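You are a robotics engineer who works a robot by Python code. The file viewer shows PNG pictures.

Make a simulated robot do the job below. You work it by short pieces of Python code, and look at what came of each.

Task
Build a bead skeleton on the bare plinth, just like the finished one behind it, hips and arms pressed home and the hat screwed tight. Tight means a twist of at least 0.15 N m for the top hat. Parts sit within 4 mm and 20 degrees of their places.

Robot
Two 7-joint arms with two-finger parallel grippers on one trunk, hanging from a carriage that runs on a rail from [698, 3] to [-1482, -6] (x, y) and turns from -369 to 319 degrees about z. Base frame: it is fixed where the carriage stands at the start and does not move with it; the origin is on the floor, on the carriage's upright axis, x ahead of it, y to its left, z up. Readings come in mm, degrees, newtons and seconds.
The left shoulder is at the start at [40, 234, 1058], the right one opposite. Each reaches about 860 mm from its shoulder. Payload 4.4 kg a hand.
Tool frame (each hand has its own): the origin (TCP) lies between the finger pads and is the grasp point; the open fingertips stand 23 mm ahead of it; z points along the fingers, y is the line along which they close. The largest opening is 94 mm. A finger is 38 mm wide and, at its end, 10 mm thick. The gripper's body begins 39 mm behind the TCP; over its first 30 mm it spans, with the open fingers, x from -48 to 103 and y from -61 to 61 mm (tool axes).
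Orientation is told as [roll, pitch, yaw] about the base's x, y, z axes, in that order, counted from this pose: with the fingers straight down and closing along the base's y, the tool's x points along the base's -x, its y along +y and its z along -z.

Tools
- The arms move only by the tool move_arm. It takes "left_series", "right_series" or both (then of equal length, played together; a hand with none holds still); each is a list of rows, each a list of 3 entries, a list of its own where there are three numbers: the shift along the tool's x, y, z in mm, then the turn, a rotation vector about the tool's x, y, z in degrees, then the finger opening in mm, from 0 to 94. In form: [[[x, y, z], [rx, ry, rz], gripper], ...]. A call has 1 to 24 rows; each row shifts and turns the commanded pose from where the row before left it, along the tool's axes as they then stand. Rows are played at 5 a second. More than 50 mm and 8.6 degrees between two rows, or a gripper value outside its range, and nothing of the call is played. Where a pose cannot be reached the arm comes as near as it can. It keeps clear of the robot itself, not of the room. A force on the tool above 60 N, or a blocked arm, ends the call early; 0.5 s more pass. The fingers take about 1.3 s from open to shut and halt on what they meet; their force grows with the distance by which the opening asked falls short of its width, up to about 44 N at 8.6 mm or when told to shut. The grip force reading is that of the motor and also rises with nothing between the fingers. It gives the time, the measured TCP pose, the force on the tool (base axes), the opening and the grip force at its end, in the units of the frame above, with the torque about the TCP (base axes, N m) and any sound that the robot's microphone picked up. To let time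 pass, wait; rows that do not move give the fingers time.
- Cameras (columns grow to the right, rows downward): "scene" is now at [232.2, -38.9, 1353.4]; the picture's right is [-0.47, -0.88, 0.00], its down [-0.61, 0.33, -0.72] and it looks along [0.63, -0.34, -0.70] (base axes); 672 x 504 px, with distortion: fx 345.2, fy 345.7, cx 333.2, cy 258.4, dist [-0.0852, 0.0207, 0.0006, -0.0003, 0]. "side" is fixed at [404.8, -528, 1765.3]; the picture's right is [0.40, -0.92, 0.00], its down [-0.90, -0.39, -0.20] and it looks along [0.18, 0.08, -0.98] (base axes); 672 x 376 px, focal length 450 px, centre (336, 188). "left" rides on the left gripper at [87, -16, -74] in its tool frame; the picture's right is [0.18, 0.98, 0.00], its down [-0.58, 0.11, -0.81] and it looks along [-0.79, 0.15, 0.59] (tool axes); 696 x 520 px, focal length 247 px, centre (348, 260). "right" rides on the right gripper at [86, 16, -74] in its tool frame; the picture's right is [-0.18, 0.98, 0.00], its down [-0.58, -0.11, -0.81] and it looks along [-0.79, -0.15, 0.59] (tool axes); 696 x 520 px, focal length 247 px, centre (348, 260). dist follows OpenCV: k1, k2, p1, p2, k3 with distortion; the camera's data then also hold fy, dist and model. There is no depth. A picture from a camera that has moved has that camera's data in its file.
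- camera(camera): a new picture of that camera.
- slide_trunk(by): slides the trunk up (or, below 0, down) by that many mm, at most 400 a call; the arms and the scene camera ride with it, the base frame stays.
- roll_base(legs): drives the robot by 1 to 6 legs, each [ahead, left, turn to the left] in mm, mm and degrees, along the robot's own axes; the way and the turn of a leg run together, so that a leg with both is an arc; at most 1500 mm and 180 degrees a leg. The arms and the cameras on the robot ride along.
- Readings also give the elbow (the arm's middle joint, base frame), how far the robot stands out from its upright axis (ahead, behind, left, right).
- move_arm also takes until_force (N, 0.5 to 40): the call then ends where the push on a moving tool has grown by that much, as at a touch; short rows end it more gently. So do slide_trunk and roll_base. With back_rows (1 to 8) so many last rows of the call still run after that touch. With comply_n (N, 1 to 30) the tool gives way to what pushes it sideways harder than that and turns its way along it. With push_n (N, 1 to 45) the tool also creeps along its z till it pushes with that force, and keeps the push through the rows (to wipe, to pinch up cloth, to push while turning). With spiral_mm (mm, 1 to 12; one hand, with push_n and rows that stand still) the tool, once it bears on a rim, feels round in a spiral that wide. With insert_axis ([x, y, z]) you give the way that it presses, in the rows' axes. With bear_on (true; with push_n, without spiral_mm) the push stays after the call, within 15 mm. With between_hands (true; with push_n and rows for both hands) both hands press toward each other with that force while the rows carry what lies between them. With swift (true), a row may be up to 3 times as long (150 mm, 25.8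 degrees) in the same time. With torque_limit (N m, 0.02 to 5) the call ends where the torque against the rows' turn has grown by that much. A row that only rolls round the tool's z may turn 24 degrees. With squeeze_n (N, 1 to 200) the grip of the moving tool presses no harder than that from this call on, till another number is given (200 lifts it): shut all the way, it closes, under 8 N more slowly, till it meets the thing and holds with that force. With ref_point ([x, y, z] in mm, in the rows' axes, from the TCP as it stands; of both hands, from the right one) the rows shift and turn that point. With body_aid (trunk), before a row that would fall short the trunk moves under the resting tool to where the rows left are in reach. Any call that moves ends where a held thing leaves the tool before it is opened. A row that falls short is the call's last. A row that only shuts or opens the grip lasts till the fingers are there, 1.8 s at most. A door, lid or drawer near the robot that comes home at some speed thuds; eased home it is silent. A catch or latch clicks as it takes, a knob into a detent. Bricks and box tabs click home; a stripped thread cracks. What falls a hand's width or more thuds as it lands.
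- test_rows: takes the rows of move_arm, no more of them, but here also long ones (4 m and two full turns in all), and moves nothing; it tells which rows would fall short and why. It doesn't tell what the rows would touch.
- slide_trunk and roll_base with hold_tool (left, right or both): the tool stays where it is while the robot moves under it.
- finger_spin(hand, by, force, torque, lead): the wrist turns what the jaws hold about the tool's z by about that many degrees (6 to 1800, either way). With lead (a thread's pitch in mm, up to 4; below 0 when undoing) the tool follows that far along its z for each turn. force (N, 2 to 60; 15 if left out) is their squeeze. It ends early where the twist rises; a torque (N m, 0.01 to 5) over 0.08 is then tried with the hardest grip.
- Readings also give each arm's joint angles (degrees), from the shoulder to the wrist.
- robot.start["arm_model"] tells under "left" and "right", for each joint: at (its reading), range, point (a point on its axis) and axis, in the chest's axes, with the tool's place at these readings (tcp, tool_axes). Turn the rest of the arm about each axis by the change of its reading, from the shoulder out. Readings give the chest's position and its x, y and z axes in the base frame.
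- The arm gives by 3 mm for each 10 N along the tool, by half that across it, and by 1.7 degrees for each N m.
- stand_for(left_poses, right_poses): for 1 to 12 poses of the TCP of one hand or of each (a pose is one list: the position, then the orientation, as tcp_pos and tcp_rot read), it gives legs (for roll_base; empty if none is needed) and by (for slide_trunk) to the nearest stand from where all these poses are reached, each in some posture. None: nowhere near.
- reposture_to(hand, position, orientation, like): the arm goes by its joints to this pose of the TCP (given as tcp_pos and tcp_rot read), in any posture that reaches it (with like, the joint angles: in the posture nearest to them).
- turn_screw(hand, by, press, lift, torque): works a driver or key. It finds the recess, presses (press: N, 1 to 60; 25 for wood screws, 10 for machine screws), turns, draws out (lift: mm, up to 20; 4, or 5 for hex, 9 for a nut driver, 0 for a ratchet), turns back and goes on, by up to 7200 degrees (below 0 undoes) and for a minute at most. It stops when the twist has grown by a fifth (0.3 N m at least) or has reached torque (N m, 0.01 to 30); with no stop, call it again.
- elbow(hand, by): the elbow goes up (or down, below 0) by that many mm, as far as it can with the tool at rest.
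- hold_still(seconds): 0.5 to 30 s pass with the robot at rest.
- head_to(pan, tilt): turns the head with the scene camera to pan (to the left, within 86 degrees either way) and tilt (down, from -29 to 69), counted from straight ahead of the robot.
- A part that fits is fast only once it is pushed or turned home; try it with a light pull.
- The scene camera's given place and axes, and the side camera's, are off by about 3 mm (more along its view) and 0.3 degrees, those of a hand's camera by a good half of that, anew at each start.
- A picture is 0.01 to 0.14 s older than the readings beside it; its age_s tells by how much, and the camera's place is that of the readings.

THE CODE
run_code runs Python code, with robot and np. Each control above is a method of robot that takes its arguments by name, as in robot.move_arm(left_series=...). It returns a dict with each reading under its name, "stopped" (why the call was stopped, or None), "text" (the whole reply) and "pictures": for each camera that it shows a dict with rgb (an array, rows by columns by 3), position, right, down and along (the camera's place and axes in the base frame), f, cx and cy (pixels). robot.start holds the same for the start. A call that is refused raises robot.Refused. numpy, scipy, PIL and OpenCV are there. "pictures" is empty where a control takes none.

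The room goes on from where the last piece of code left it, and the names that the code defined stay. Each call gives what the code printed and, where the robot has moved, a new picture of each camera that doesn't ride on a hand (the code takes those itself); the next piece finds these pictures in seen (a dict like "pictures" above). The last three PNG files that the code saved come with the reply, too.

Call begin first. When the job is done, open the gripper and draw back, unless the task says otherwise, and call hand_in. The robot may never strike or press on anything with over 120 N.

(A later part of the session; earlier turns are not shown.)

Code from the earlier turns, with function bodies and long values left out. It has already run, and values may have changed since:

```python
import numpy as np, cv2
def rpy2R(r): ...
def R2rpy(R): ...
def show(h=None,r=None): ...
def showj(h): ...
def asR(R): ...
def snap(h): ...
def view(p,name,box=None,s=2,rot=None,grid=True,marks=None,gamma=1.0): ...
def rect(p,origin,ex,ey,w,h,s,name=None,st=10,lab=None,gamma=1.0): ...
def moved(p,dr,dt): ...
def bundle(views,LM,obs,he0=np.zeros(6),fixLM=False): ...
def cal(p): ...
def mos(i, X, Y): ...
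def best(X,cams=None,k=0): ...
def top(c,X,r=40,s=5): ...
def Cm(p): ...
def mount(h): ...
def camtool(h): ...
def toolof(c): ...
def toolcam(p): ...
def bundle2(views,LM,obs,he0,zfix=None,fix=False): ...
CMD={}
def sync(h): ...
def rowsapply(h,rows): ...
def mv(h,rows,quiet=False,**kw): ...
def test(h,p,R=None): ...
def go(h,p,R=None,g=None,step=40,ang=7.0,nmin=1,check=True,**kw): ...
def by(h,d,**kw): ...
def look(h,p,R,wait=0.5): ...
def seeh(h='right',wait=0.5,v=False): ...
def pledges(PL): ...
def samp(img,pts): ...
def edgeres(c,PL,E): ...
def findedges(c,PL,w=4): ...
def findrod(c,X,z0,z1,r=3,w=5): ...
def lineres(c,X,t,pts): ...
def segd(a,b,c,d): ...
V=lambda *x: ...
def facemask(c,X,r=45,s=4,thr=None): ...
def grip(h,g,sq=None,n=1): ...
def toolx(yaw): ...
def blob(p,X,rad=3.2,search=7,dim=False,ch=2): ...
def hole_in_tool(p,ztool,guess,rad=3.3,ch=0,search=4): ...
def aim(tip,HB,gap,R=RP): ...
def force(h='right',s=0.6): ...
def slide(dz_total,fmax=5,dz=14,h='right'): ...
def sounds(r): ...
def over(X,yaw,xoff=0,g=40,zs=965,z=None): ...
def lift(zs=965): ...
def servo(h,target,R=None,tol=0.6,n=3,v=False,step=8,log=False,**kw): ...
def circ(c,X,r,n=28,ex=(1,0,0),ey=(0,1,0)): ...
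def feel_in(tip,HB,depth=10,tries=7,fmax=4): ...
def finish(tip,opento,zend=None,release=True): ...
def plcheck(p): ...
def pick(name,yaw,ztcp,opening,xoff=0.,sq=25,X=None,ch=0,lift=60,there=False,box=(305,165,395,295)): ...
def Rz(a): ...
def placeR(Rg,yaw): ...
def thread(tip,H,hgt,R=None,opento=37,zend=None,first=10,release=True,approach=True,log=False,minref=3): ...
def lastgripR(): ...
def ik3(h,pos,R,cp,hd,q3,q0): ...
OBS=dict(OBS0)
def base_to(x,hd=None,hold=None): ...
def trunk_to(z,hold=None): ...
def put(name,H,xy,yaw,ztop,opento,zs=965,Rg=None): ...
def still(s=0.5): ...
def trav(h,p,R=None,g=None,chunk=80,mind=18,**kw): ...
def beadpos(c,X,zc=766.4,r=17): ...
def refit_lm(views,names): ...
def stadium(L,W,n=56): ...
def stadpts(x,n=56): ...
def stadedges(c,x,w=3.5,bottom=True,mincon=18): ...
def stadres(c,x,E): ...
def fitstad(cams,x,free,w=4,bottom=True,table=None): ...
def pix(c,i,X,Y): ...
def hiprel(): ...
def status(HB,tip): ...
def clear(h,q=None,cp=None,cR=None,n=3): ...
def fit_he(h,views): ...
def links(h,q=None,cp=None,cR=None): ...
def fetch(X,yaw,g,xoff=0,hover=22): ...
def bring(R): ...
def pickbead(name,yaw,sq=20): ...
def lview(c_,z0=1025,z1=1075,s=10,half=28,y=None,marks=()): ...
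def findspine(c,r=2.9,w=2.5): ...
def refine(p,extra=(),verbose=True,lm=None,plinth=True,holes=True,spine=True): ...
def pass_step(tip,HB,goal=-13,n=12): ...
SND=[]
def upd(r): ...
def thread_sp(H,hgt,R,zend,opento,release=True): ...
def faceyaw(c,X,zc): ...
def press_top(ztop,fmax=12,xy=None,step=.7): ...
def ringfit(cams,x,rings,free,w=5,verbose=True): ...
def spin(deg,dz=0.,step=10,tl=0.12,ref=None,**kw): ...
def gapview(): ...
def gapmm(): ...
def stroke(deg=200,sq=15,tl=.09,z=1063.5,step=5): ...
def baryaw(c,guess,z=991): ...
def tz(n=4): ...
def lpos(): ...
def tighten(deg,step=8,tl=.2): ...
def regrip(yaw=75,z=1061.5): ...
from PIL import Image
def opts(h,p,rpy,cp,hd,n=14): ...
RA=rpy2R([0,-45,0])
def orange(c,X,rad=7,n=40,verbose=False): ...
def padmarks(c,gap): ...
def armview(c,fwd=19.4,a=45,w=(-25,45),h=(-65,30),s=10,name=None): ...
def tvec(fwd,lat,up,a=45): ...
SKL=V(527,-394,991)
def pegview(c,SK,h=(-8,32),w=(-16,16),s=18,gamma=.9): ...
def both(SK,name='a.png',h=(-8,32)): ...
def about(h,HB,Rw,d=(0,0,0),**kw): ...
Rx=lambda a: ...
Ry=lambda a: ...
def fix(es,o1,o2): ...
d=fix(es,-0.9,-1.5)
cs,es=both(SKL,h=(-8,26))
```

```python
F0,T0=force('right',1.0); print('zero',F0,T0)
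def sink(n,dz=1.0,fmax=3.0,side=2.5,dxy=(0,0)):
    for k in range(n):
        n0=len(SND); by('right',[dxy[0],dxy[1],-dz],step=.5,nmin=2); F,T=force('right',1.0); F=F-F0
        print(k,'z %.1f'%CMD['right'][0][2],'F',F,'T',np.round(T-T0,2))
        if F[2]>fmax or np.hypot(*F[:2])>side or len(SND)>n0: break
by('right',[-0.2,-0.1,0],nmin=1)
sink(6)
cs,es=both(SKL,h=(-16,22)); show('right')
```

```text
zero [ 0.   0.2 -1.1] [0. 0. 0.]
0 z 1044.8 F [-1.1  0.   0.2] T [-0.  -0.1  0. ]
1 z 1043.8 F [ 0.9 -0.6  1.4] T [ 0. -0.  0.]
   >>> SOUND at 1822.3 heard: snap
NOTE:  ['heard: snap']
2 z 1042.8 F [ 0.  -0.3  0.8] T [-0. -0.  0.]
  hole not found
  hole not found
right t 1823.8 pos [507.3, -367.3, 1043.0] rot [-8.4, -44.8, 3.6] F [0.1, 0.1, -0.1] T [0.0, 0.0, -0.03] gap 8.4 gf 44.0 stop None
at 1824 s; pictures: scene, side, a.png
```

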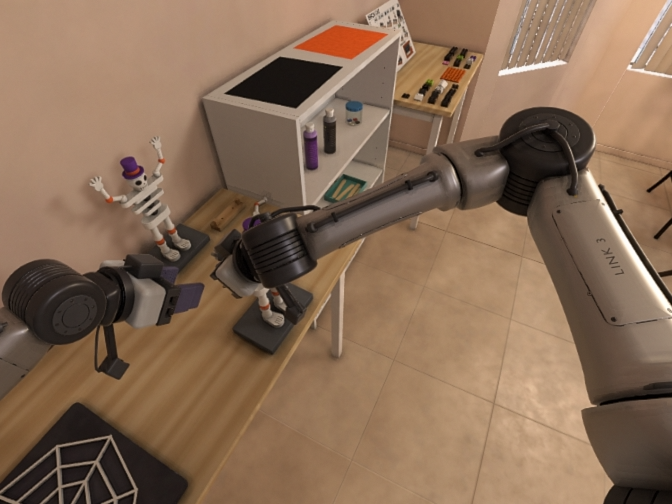

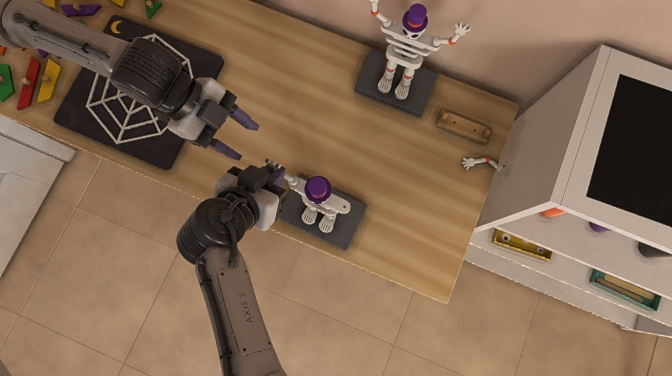

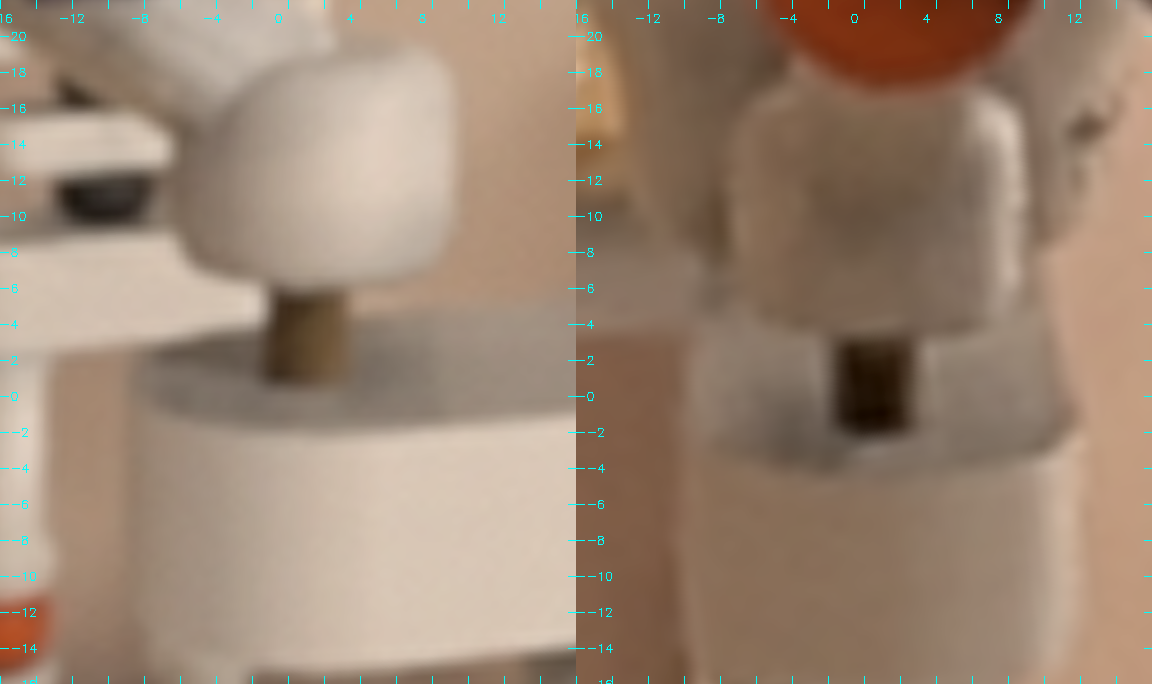

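```python
F0=V(0,0,-0.3)
sink(7,fmax=4)
cs,es=both(SKL,h=(-16,22)); show('right')
```

```text
0 z 1041.8 F [-0.1 -0.1 -0.2] T [-0. -0. -0.]
1 z 1040.8 F [-0.3  0.1  0.2] T [-0. -0. -0.]
2 z 1039.8 F [0.8 0.7 0.1] T [ 0.  -0.1  0. ]
3 z 1038.8 F [ 0.4  0.  -0.4] T [ 0. -0.  0.]
   >>> SOUND at 1830.8 heard: snap
NOTE:  ['heard: snap']
4 z 1037.8 F [ 0.6  1.1 -0.3] T [-0.1 -0.   0. ]
  hole not found
  hole not found
right t 1832.3 pos [506.2, -365.4, 1037.7] rot [-8.7, -44.8, 3.8] F [0.3, 0.9, -0.5] T [-0.1, 0.03, 0.02] gap 8.4 gf 43.8 stop None
at 1832 s; pictures: scene, side, a.png
```

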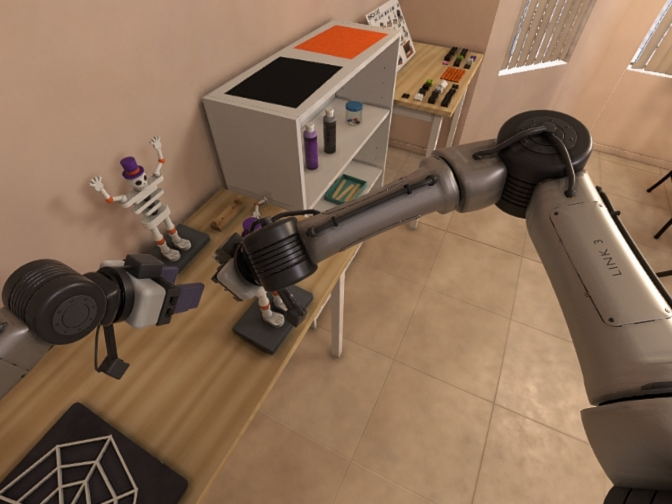

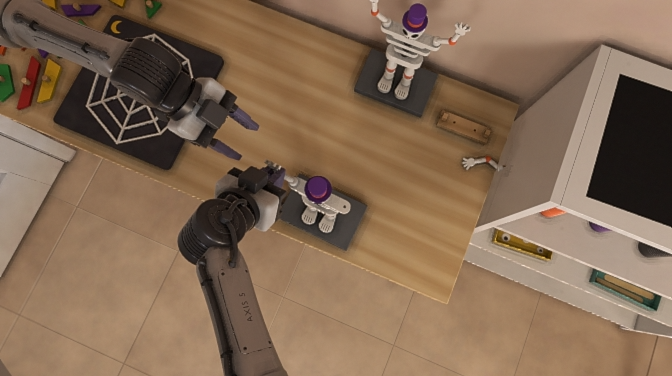

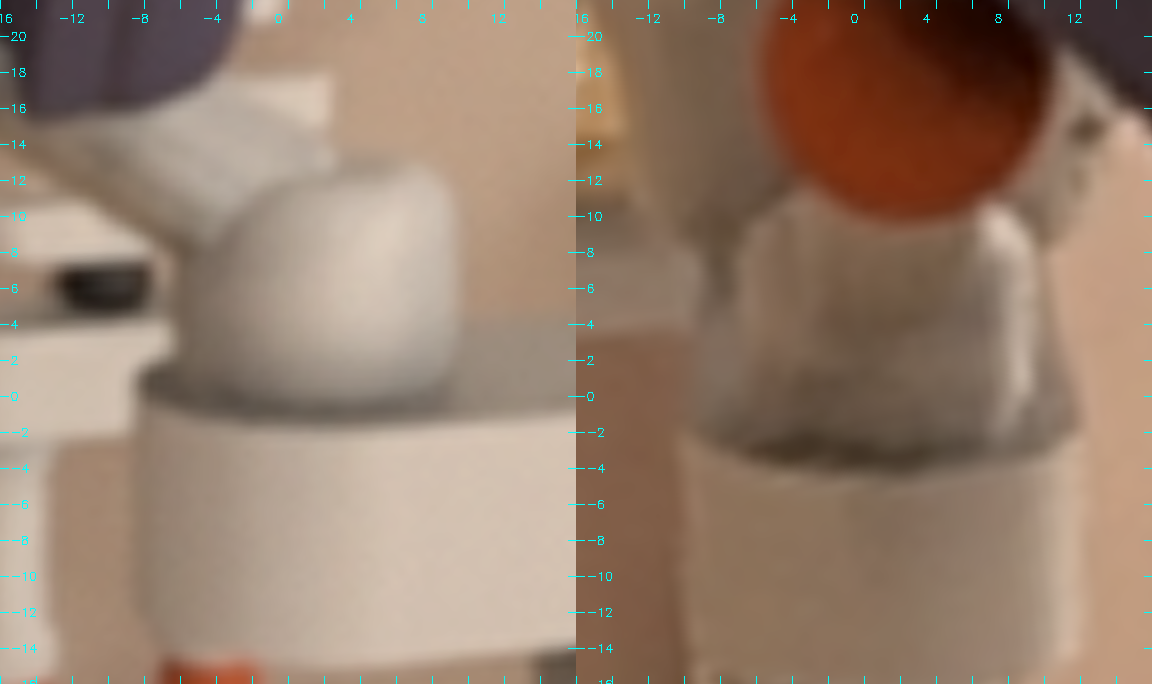

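```python
sink(4,dz=.5,fmax=2.2)
cs,es=both(SKL,h=(-16,22))
grip('right',0,sq=8,n=2); still(); print(force('right',1.0))
grip('right',13,n=2); still(); grip('right',22,n=1); still(); show('right')
pr=snap('right'); pl=snap('left'); view(pr,'b.png',box=(120,40,460,300),s=4); view(pl,'c.png',box=(260,90,420,270),s=5)
```

```text
0 z 1037.3 F [-0.6  0.5  0.2] T [-0.2 -0.  -0. ]
1 z 1036.8 F [1.6 1.1 1.9] T [-0.2 -0.   0.1]
2 z 1036.3 F [1.1 1.4 2.9] T [-0.1  0.   0.1]
  hole not found
  hole not found
(array([1., 2., 2.]), array([-0.1, -0. ,  0. ]))
right t 1842.6 pos [505.9, -366.4, 1035.6] rot [-8.9, -44.8, 3.6] F [-0.2, -0.3, 0.6] T [0.01, 0.0, 0.0] gap 21.9 gf 0.1 stop None
at 1843 s; pictures: scene, side, a.png, b.png, c.png
```

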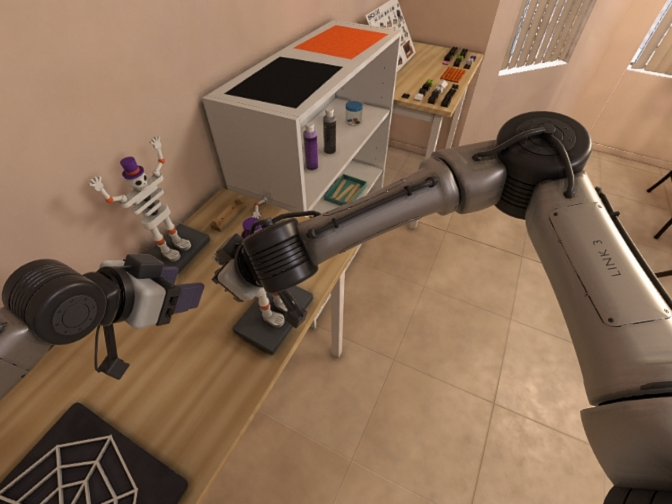

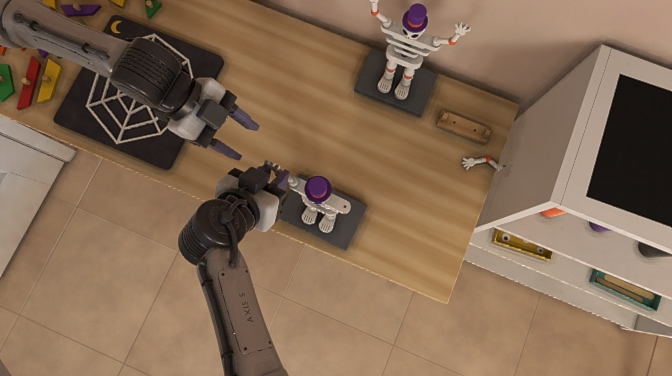

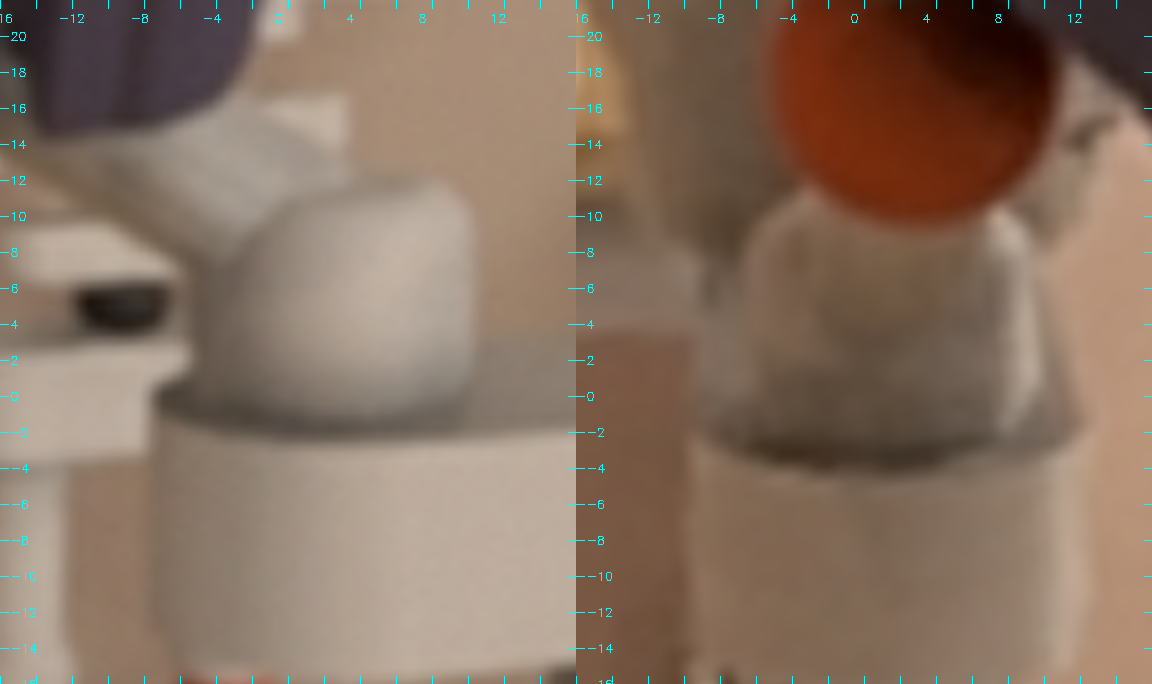

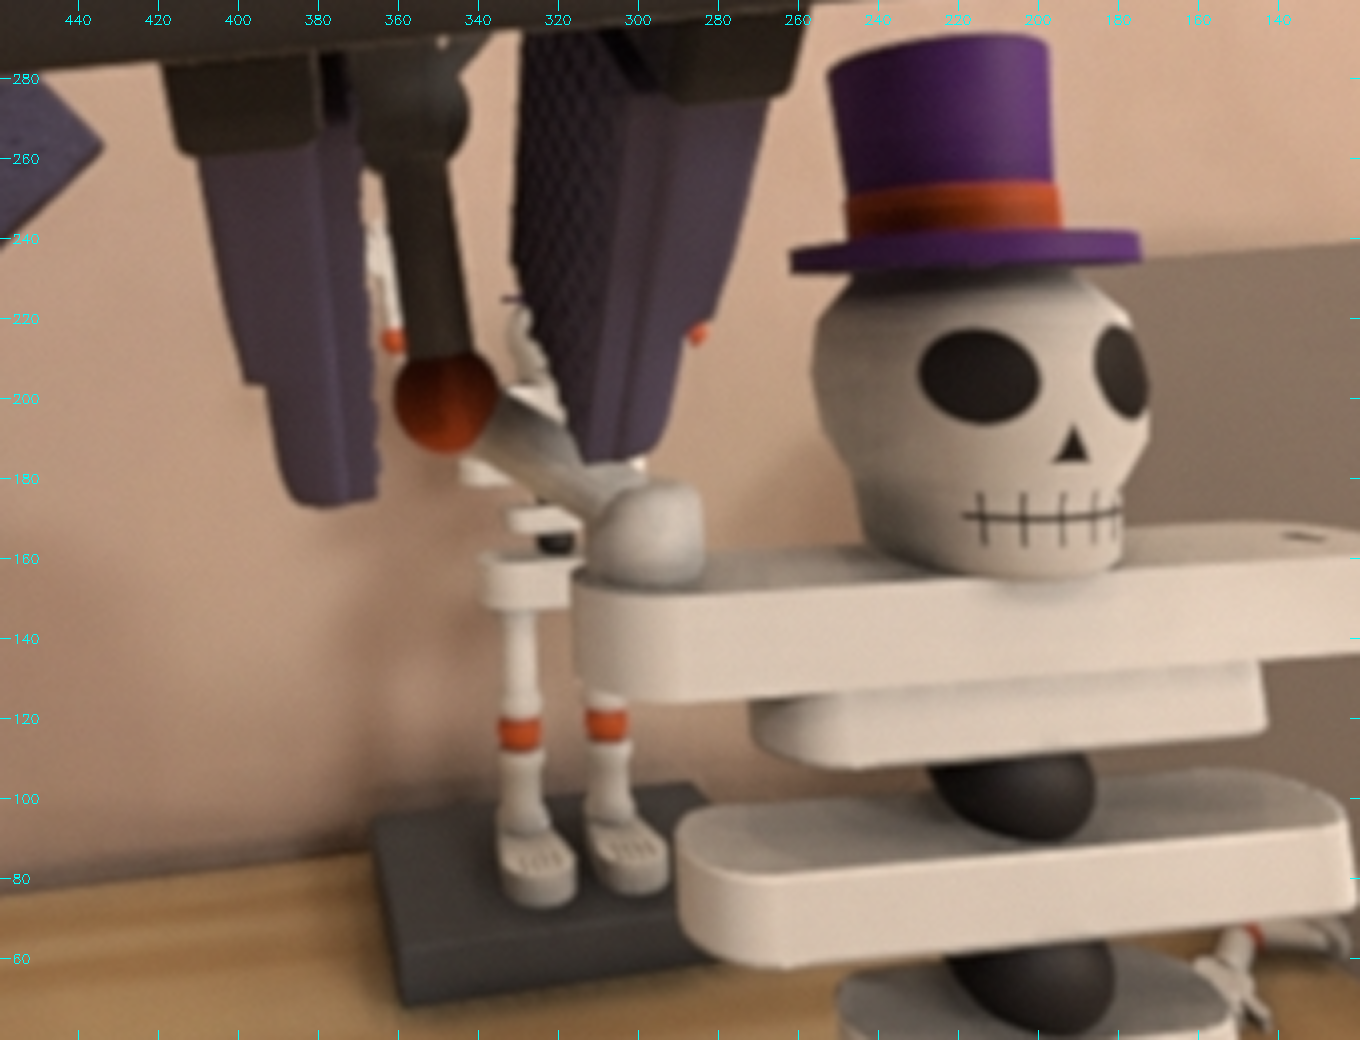

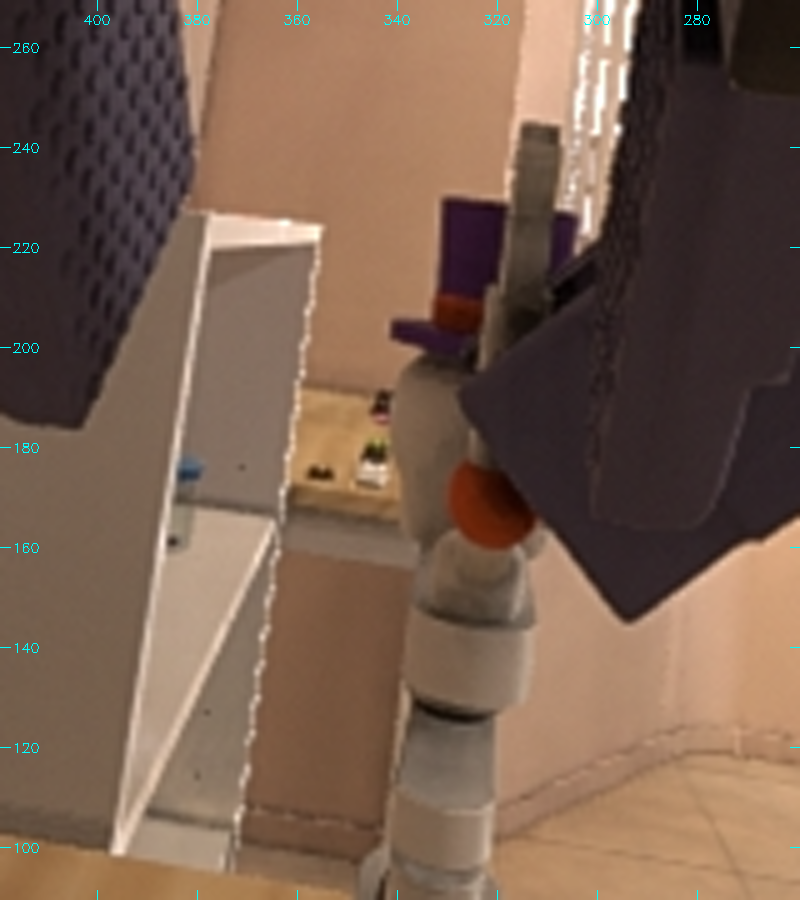

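```python
grip('right',30); by('right',[-25,0,3],step=5); by('right',[-45,0,15],step=15)
OBS['armL']=(V(528,-367,1015),V(528.5,-363,1065),14); OBS['armL2']=(V(527,-394,998),V(528,-367,1015),8)
trav('left',(520,-220,1075)); trav('left',(330,-220,1075)); trav('left',(200,-260,1040),rpy2R([0,-65,-93])); showj('left')
trav('right',(420,-480,1120),RA); trav('right',(380,-610,1130),rpy2R([0,-20,0])); showj('right'); print(clear('right'))
base_to(375); showj('right'); showj('left'); show('right'); print(clear('right'),clear('left')); print(SND[-3:])
```

```text
left q [68.8, 4.7, -90.0, 137.3, 16.3, -72.6, 64.8] elbow [489.5, 45.6, 1039.2] chest [34.1, -0.1, 1174.2] base [32.8, 1.8, -25.3]
right q [116.3, 62.7, -110.0, 92.9, 101.0, -73.1, 3.0] elbow [-3.8, -593.9, 1256.5] chest [33.4, 0.6, 1178.1] base [32.8, 1.8, -25.4]
[(209, 'body', 'hat'), (221, 'body', 'skull'), (225, 'body', 'spine')]
base [390.3, 1.1, -25.3] None 
right q [116.4, 62.8, -110.0, 93.0, 100.8, -73.2, 3.2] elbow [354.2, -595.6, 1258.4] chest [388.8, 1.6, 1178.5] base [390.0, 1.1, -25.3]
left q [68.4, 4.9, -90.5, 137.2, 15.7, -72.3, 64.7] elbow [843.7, 46.7, 1038.9] chest [388.8, 1.6, 1178.5] base [390.0, 1.1, -25.3]
right t 1857.8 pos [737.4, -605.5, 1127.2] rot [0.0, -20.0, 0.3] F [0.1, 0.3, -0.2] T [-0.01, 0.02, -0.02] gap 30.2 gf 0.1 stop None
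[(156, 'body', 'modelarmR'), (161, 'neck', 'modelarmR'), (167, 'upper', 'armL')] [(21, 'elbow', 'wall'), (31, 'upper', 'wall'), (39, 'fore', 'wall')]
[(1442.1, 'heard: pop'), (1822.3, 'heard: snap'), (1830.8, 'heard: snap')]
at 1858 s; pictures: scene, side
```

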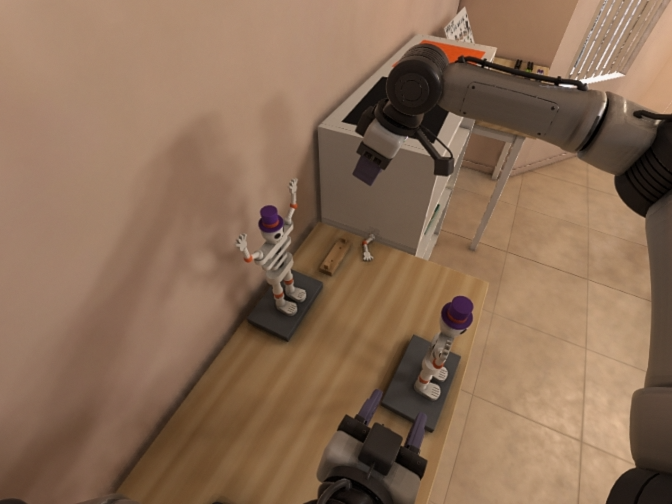

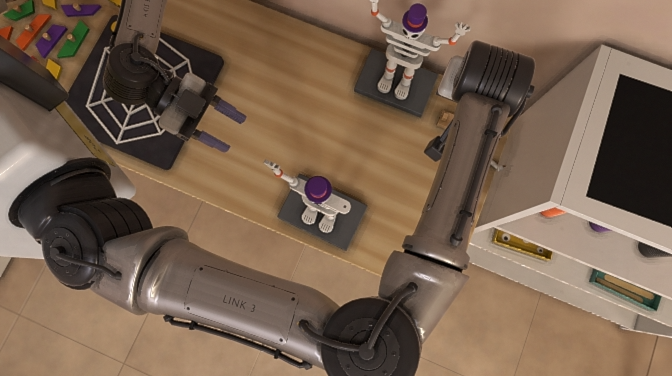

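```python
AL=38
trav('right',(735,-620,1070),rpy2R([0,-5,30])); showj('right')
trav('right',(735,-640,1000),rpy2R([0,5,90])); showj('right'); print(clear('right'))
trav('right',(745,-680,930),rpy2R([0,AL,122.7]),g=50); showj('right'); print(clear('right'))
still(); p1=snap('right'); c1=cal(p1); view(p1,'a.png',s=2)
rect(c1,(0,0,767),(0,-1,0),(1,0,0),(680,810),(730,830),8,'b.png');
```

```text
right q [110.2, 56.8, -112.1, 83.0, 104.1, -82.3, -31.5] elbow [398.8, -589.2, 1246.1] chest [389.1, 1.5, 1179.0] base [390.3, 1.1, -25.3]
right q [102.0, 55.6, -111.9, 82.1, 93.3, -79.0, -89.9] elbow [412.7, -590.9, 1216.7] chest [389.3, 1.4, 1179.4] base [390.3, 1.1, -25.3]
[(56, 'cam', 'cab2'), (78, 'body', 'modelarmR'), (80, 'cam', 'cab1')]
right q [97.4, 59.1, -120.8, 92.2, 50.5, -55.0, -94.4] elbow [393.6, -598.7, 1188.9] chest [388.8, 1.4, 1180.3] base [390.3, 1.1, -25.3]
[(66, 'cam', 'cab2'), (93, 'body', 'modelsh'), (94, 'body', 'modelarmR')]
at 1866 s; pictures: scene, side, a.png, b.png
```

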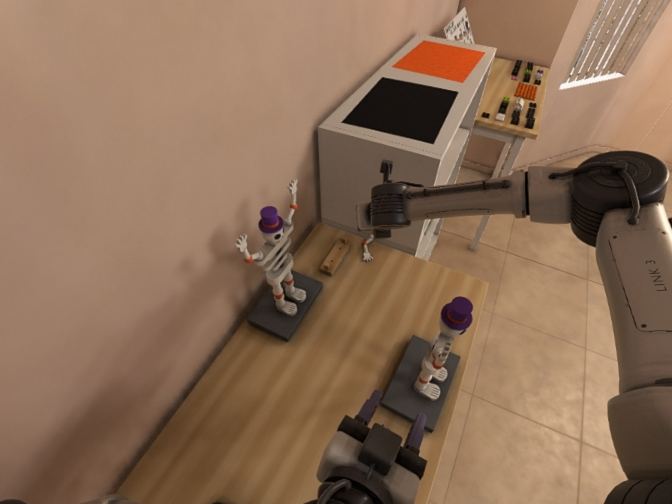

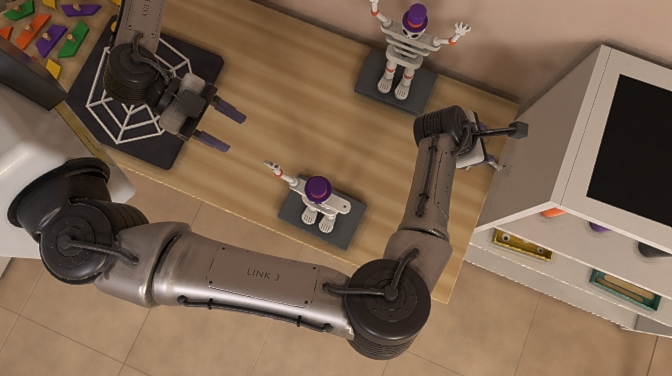

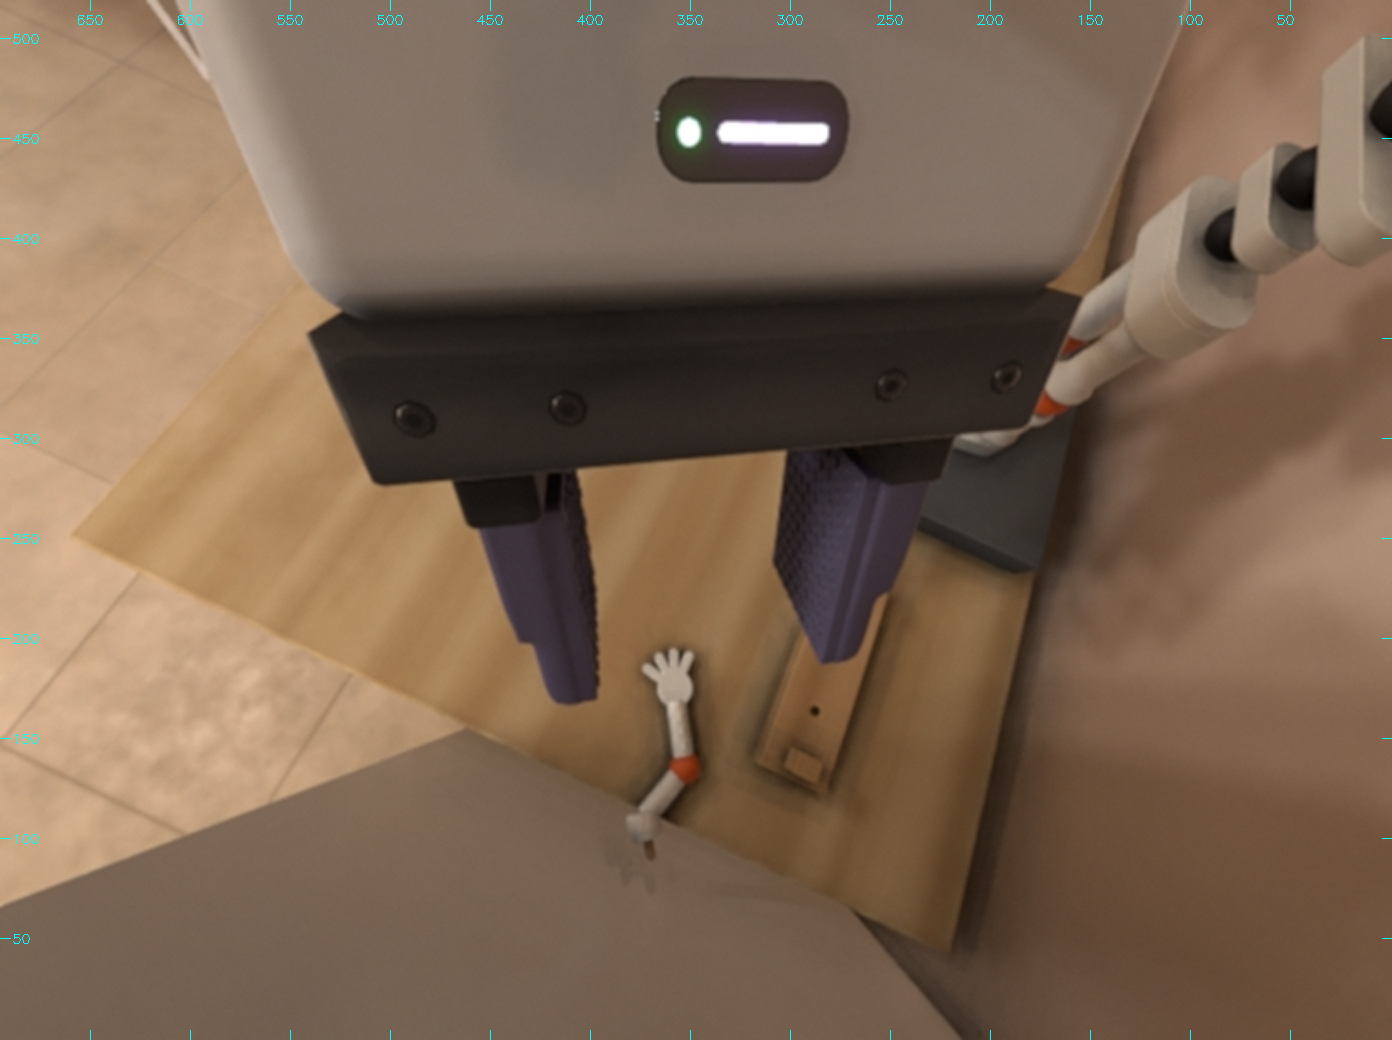

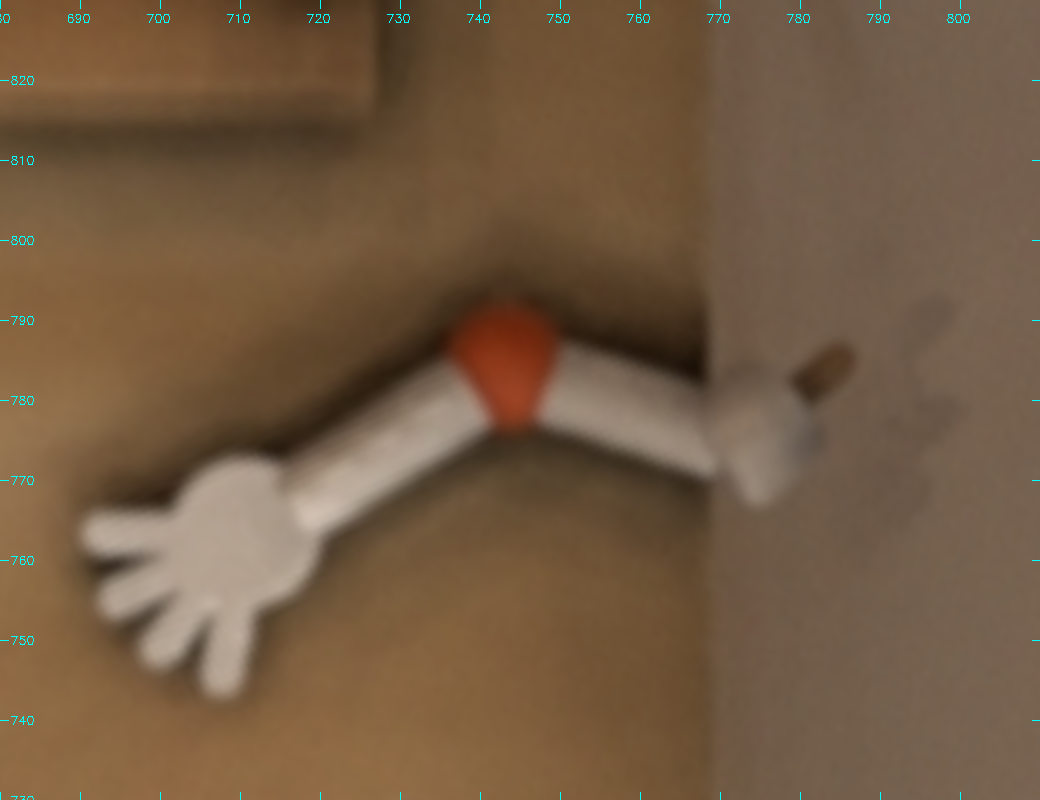

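```python
EL=V(785,-743.3,767); ya=123.5; u=V(np.cos(np.radians(ya)),np.sin(np.radians(ya)),0)
RC=rpy2R([0,AL,ya]); COR=V(-19,0,23); print(RC@COR)
tgt=EL+u*22; tgt[2]=760.8; TP=tgt-RC@COR; print(TP)
trav('right',TP+[0,0,70]+u*10,RC,g=30); showj('right'); print(clear('right'))
trav('right',TP+[0,0,25],RC,mind=14); showj('right'); print(clear('right'))
still(); p2=snap('right'); c2=cal(p2); tp,tR=toolof(c2); show('right'); print(tp,R2rpy(tR),'corner',tp+tR@COR)
view(p2,'a.png',s=2)
rect(c2,(tgt[0],tgt[1],766),-RC[:,1],u,(-45,25),(-65,45),9,'b.png',st=5);
```

```text
[ -0.4   0.7 -29.8]
[ 773.3 -725.6  790.6]
right q [88.4, 51.9, -121.7, 75.8, 51.8, -43.2, -96.3] elbow [437.7, -587.2, 1156.9] chest [390.0, 2.6, 1181.3] base [390.3, 1.1, -25.3]
[(73, 'cam', 'cab2'), (88, 'body', 'cab1'), (88, 'fore', 'bar')]
right q [82.4, 48.2, -121.1, 67.9, 51.1, -38.2, -95.5] elbow [455.6, -575.6, 1130.1] chest [390.0, 2.6, 1181.3] base [390.3, 1.1, -25.3]
[(69, 'fore', 'bar'), (71, 'upper', 'hat'), (73, 'body', 'table')]
right t 1870.5 pos [770.7, -723.6, 815.3] rot [0.3, 37.9, 123.7] F [1.5, 0.1, -0.9] T [0.0, 0.0, -0.01] gap 29.5 gf 0.1 stop None
[ 771.  -723.2  814.4] [  0.4  37.8 123.8] corner [ 770.3 -722.5  784.6]
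at 1870 s; pictures: scene, side, a.png, b.png
```

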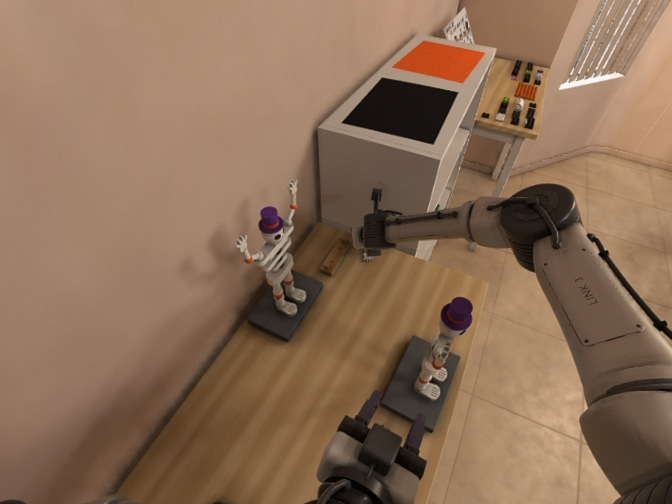

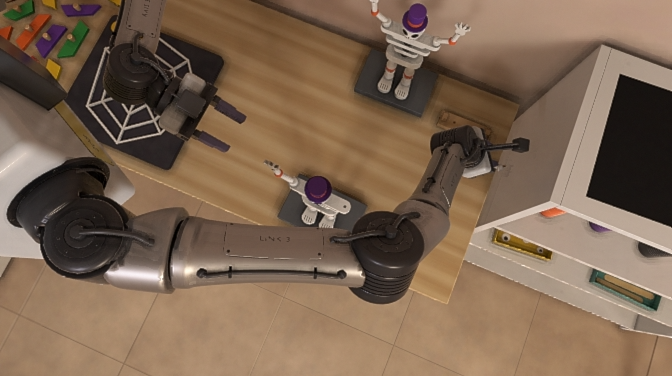

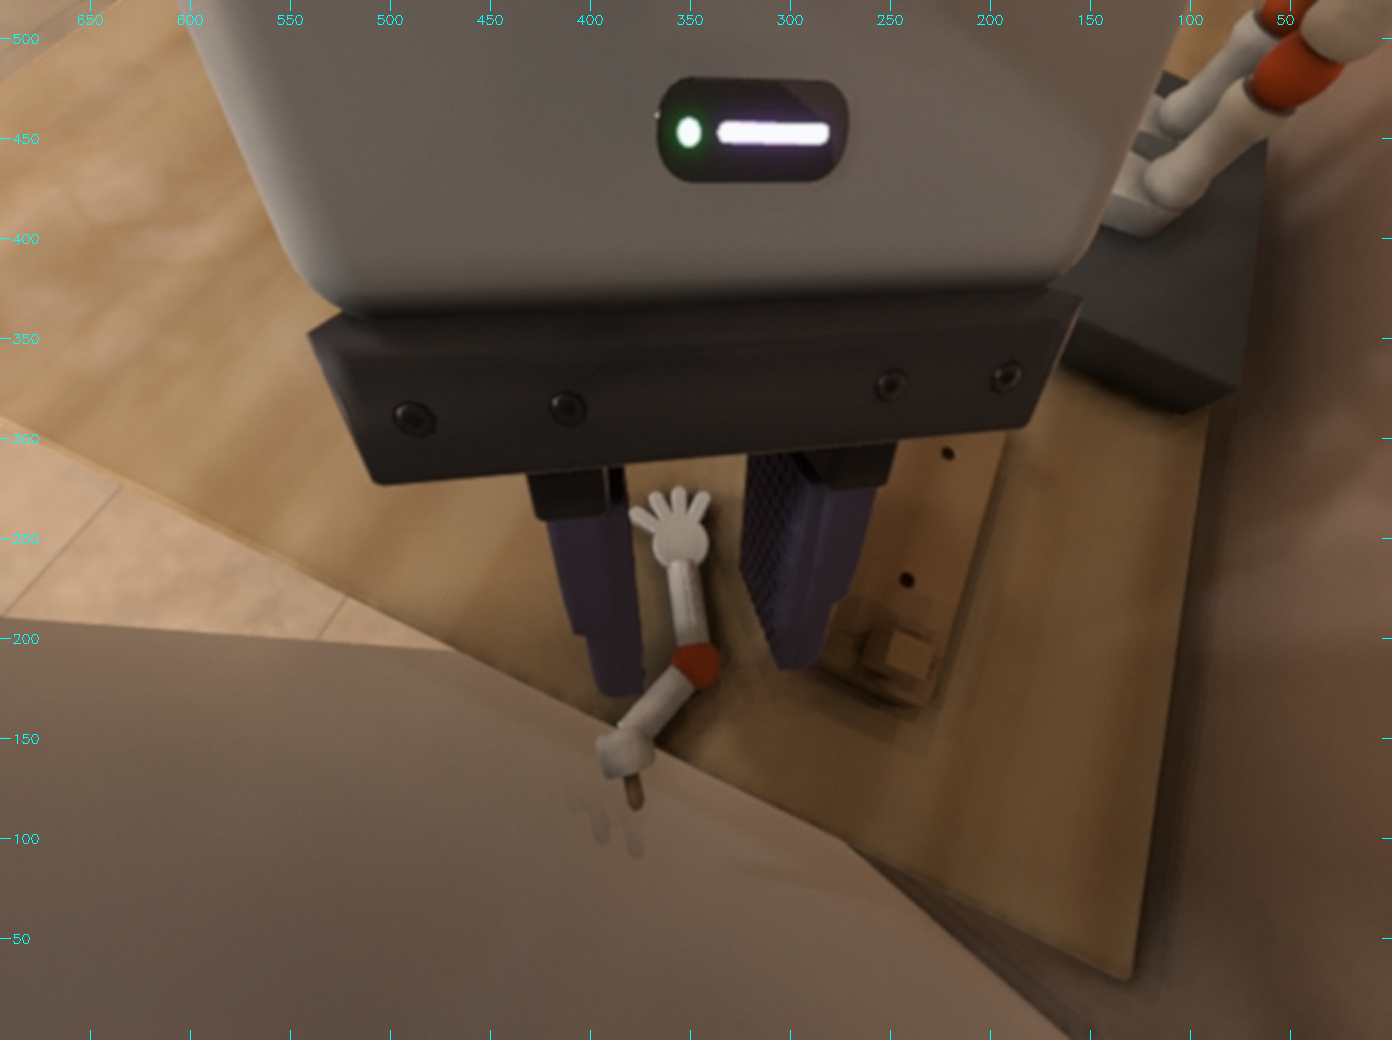

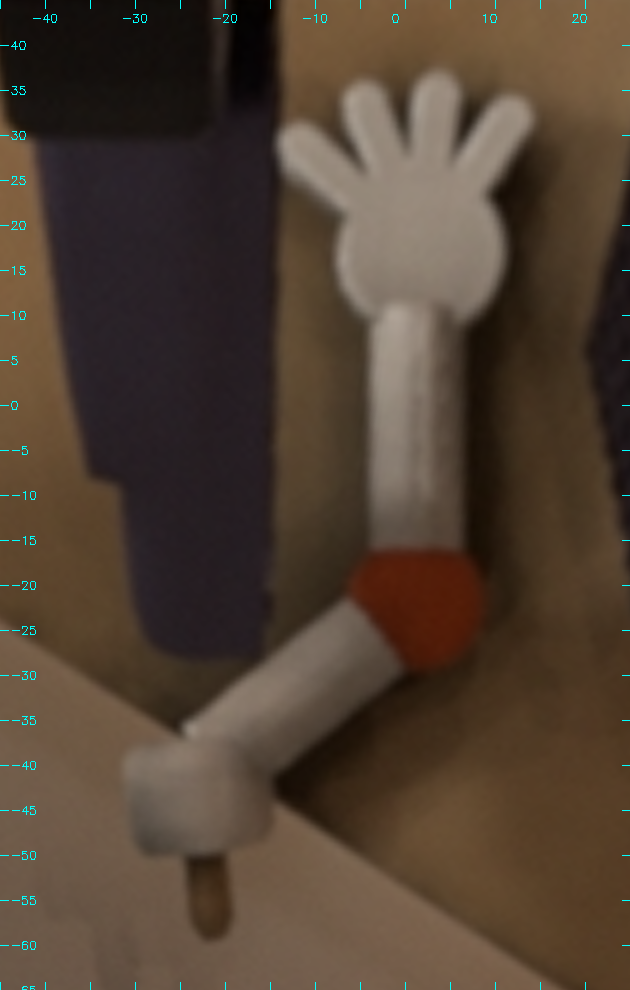

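```python
ex=-RC[:,1]
by('right',-3.5*u+2.2*ex+[0,0,-14],step=4,g=24); still()
p3=snap('right'); c3=cal(p3); tp,tR=toolof(c3); co=tp+tR@COR; print('corner',co)
a=rect(c3,(co[0],co[1],765.5),-tR[:,1],u,(-40,25),(-65,45),9,st=5,gamma=.75)
F0,T0=force('right',1.0); print(F0)
by('right',[0,0,-5.5],step=2)
sink(10,dz=.8,fmax=2.0,side=3)
p3=snap('right'); c3=cal(p3); tp,tR=toolof(c3); co=tp+tR@COR; print('corner',co); show('right'); print(clear('right'))
b=rect(c3,(co[0],co[1],co[2]+5.5),-tR[:,1],u,(-40,25),(-65,45),9,st=5,gamma=.75)
Image.fromarray(np.hstack([a,b])).save('b.png')
```

```text
corner [ 774.7 -728.   770.7]
[ 0.1 -0.1 -0.6]
0 z 795.3 F [ 0.3 -0.6  0.2] T [0.  0.1 0. ]
1 z 794.5 F [0.  0.4 0.2] T [-0. -0.  0.]
2 z 793.7 F [-1.  -0.3  0.6] T [0. 0. 0.]
3 z 792.9 F [-0.5  0.2  0.7] T [ 0. -0.  0.]
4 z 792.1 F [0.1 0.4 0.6] T [ 0.  0. -0.]
5 z 791.3 F [ 0.   0.5 -0.2] T [0.  0.1 0. ]
6 z 790.5 F [-1.  -1.1  0.1] T [-0.  0.  0.]
7 z 789.7 F [-0.1  0.2  1.2] T [-0.   0.   0.1]
8 z 788.9 F [-0.2 -0.1  0.6] T [0. 0. 0.]
9 z 788.1 F [-0.5  1.3  3.7] T [0. 0. 0.]
corner [ 774.6 -726.2  760.1]
right t 1890.3 pos [776.7, -726.8, 789.3] rot [0.1, 37.9, 123.7] F [-0.4, 1.2, 3.1] T [0.03, -0.02, -0.01] gap 23.7 gf 0.0 stop None
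[(48, 'body', 'table'), (48, 'neck', 'table'), (53, 'upper', 'hat')]
at 1890 s; pictures: scene, side, b.png
```

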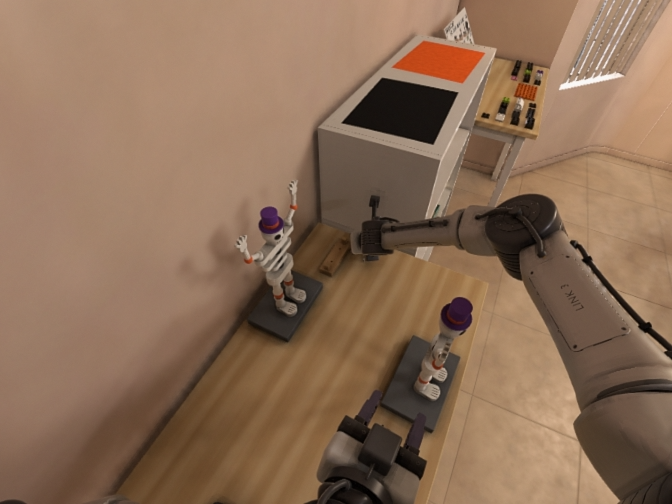

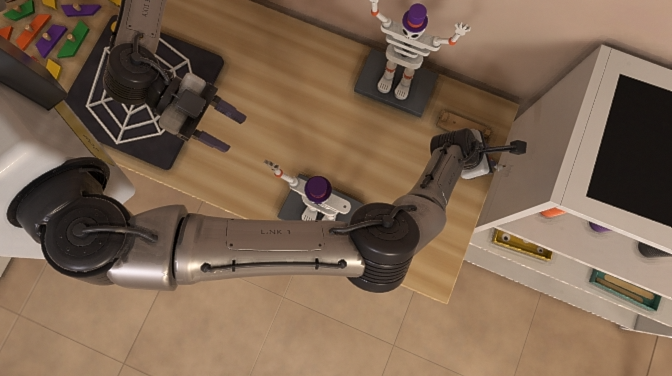

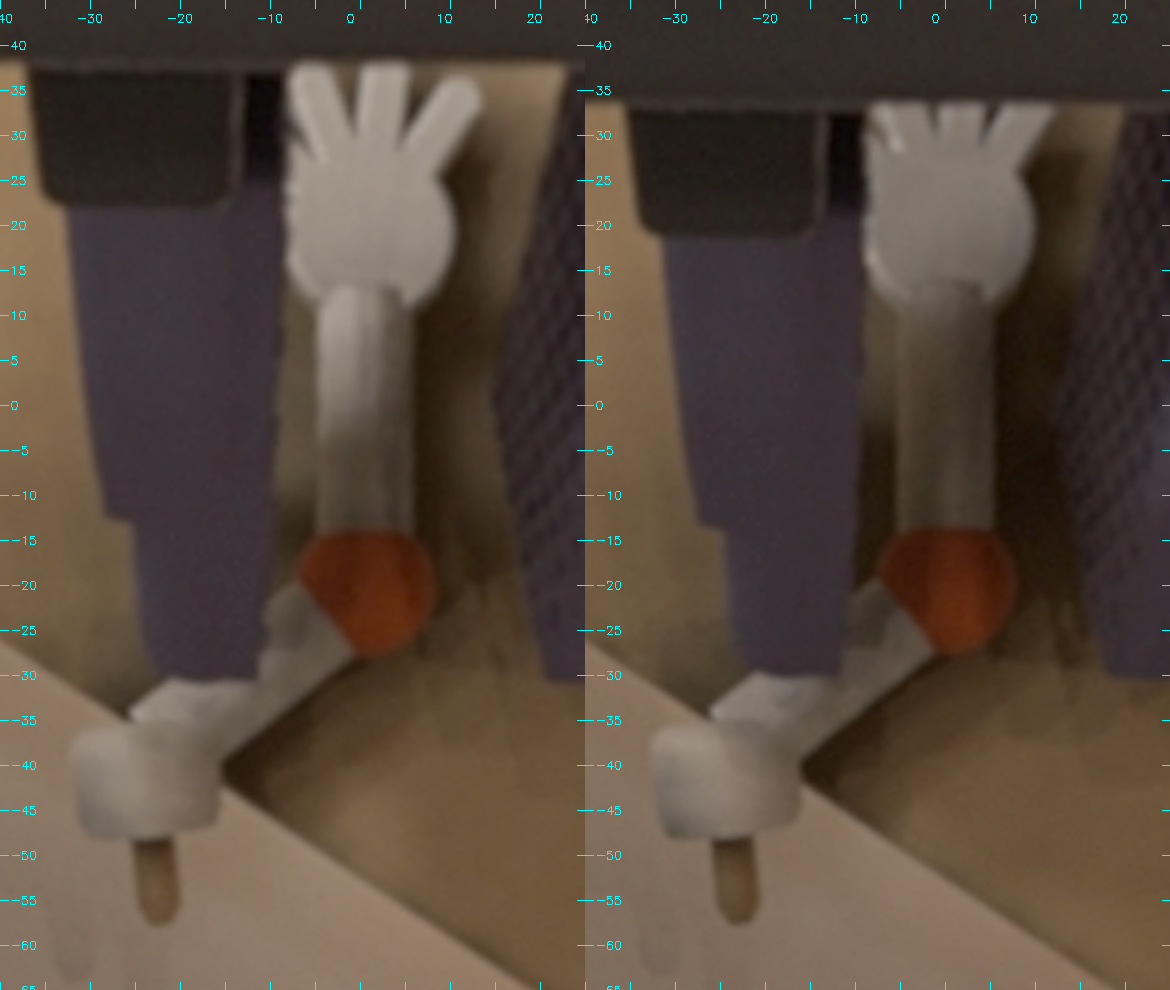

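```python
by('right',[0,0,0.9],step=.5); print(force('right',1.0))
grip('right',0,sq=8,n=2); still(); show('right')
grip('right',0,sq=200,n=2); still(); show('right')
a=armview(cal(snap('right')),fwd=24.3,a=AL,w=(-45,25),h=(-70,30),s=9)
by('right',[0,0,4],step=1); by('right',[0,0,8],step=2); still(); show('right')
b=armview(cal(snap('right')),fwd=24.3,a=AL,w=(-45,25),h=(-70,30),s=9)
Image.fromarray(np.hstack([a,b])).save('b.png')
```

```text
(array([ 0.6,  0.6, -0.4]), array([-0., -0., -0.]))
right t 1894.9 pos [777.1, -727.2, 789.5] rot [0.2, 37.9, 123.7] F [-0.1, -0.4, 0.4] T [0.0, -0.01, -0.04] gap 8.4 gf 24.9 stop None
right t 1895.9 pos [777.1, -727.2, 789.5] rot [0.2, 37.9, 123.7] F [0.2, 0.1, -0.2] T [0.02, -0.04, 0.0] gap 8.4 gf 25.7 stop None
right t 1898.7 pos [775.8, -729.0, 801.3] rot [0.2, 37.9, 123.7] F [-0.7, 0.3, 0.0] T [0.02, 0.04, -0.01] gap 8.4 gf 25.2 stop None
at 1899 s; pictures: scene, side, b.png
```

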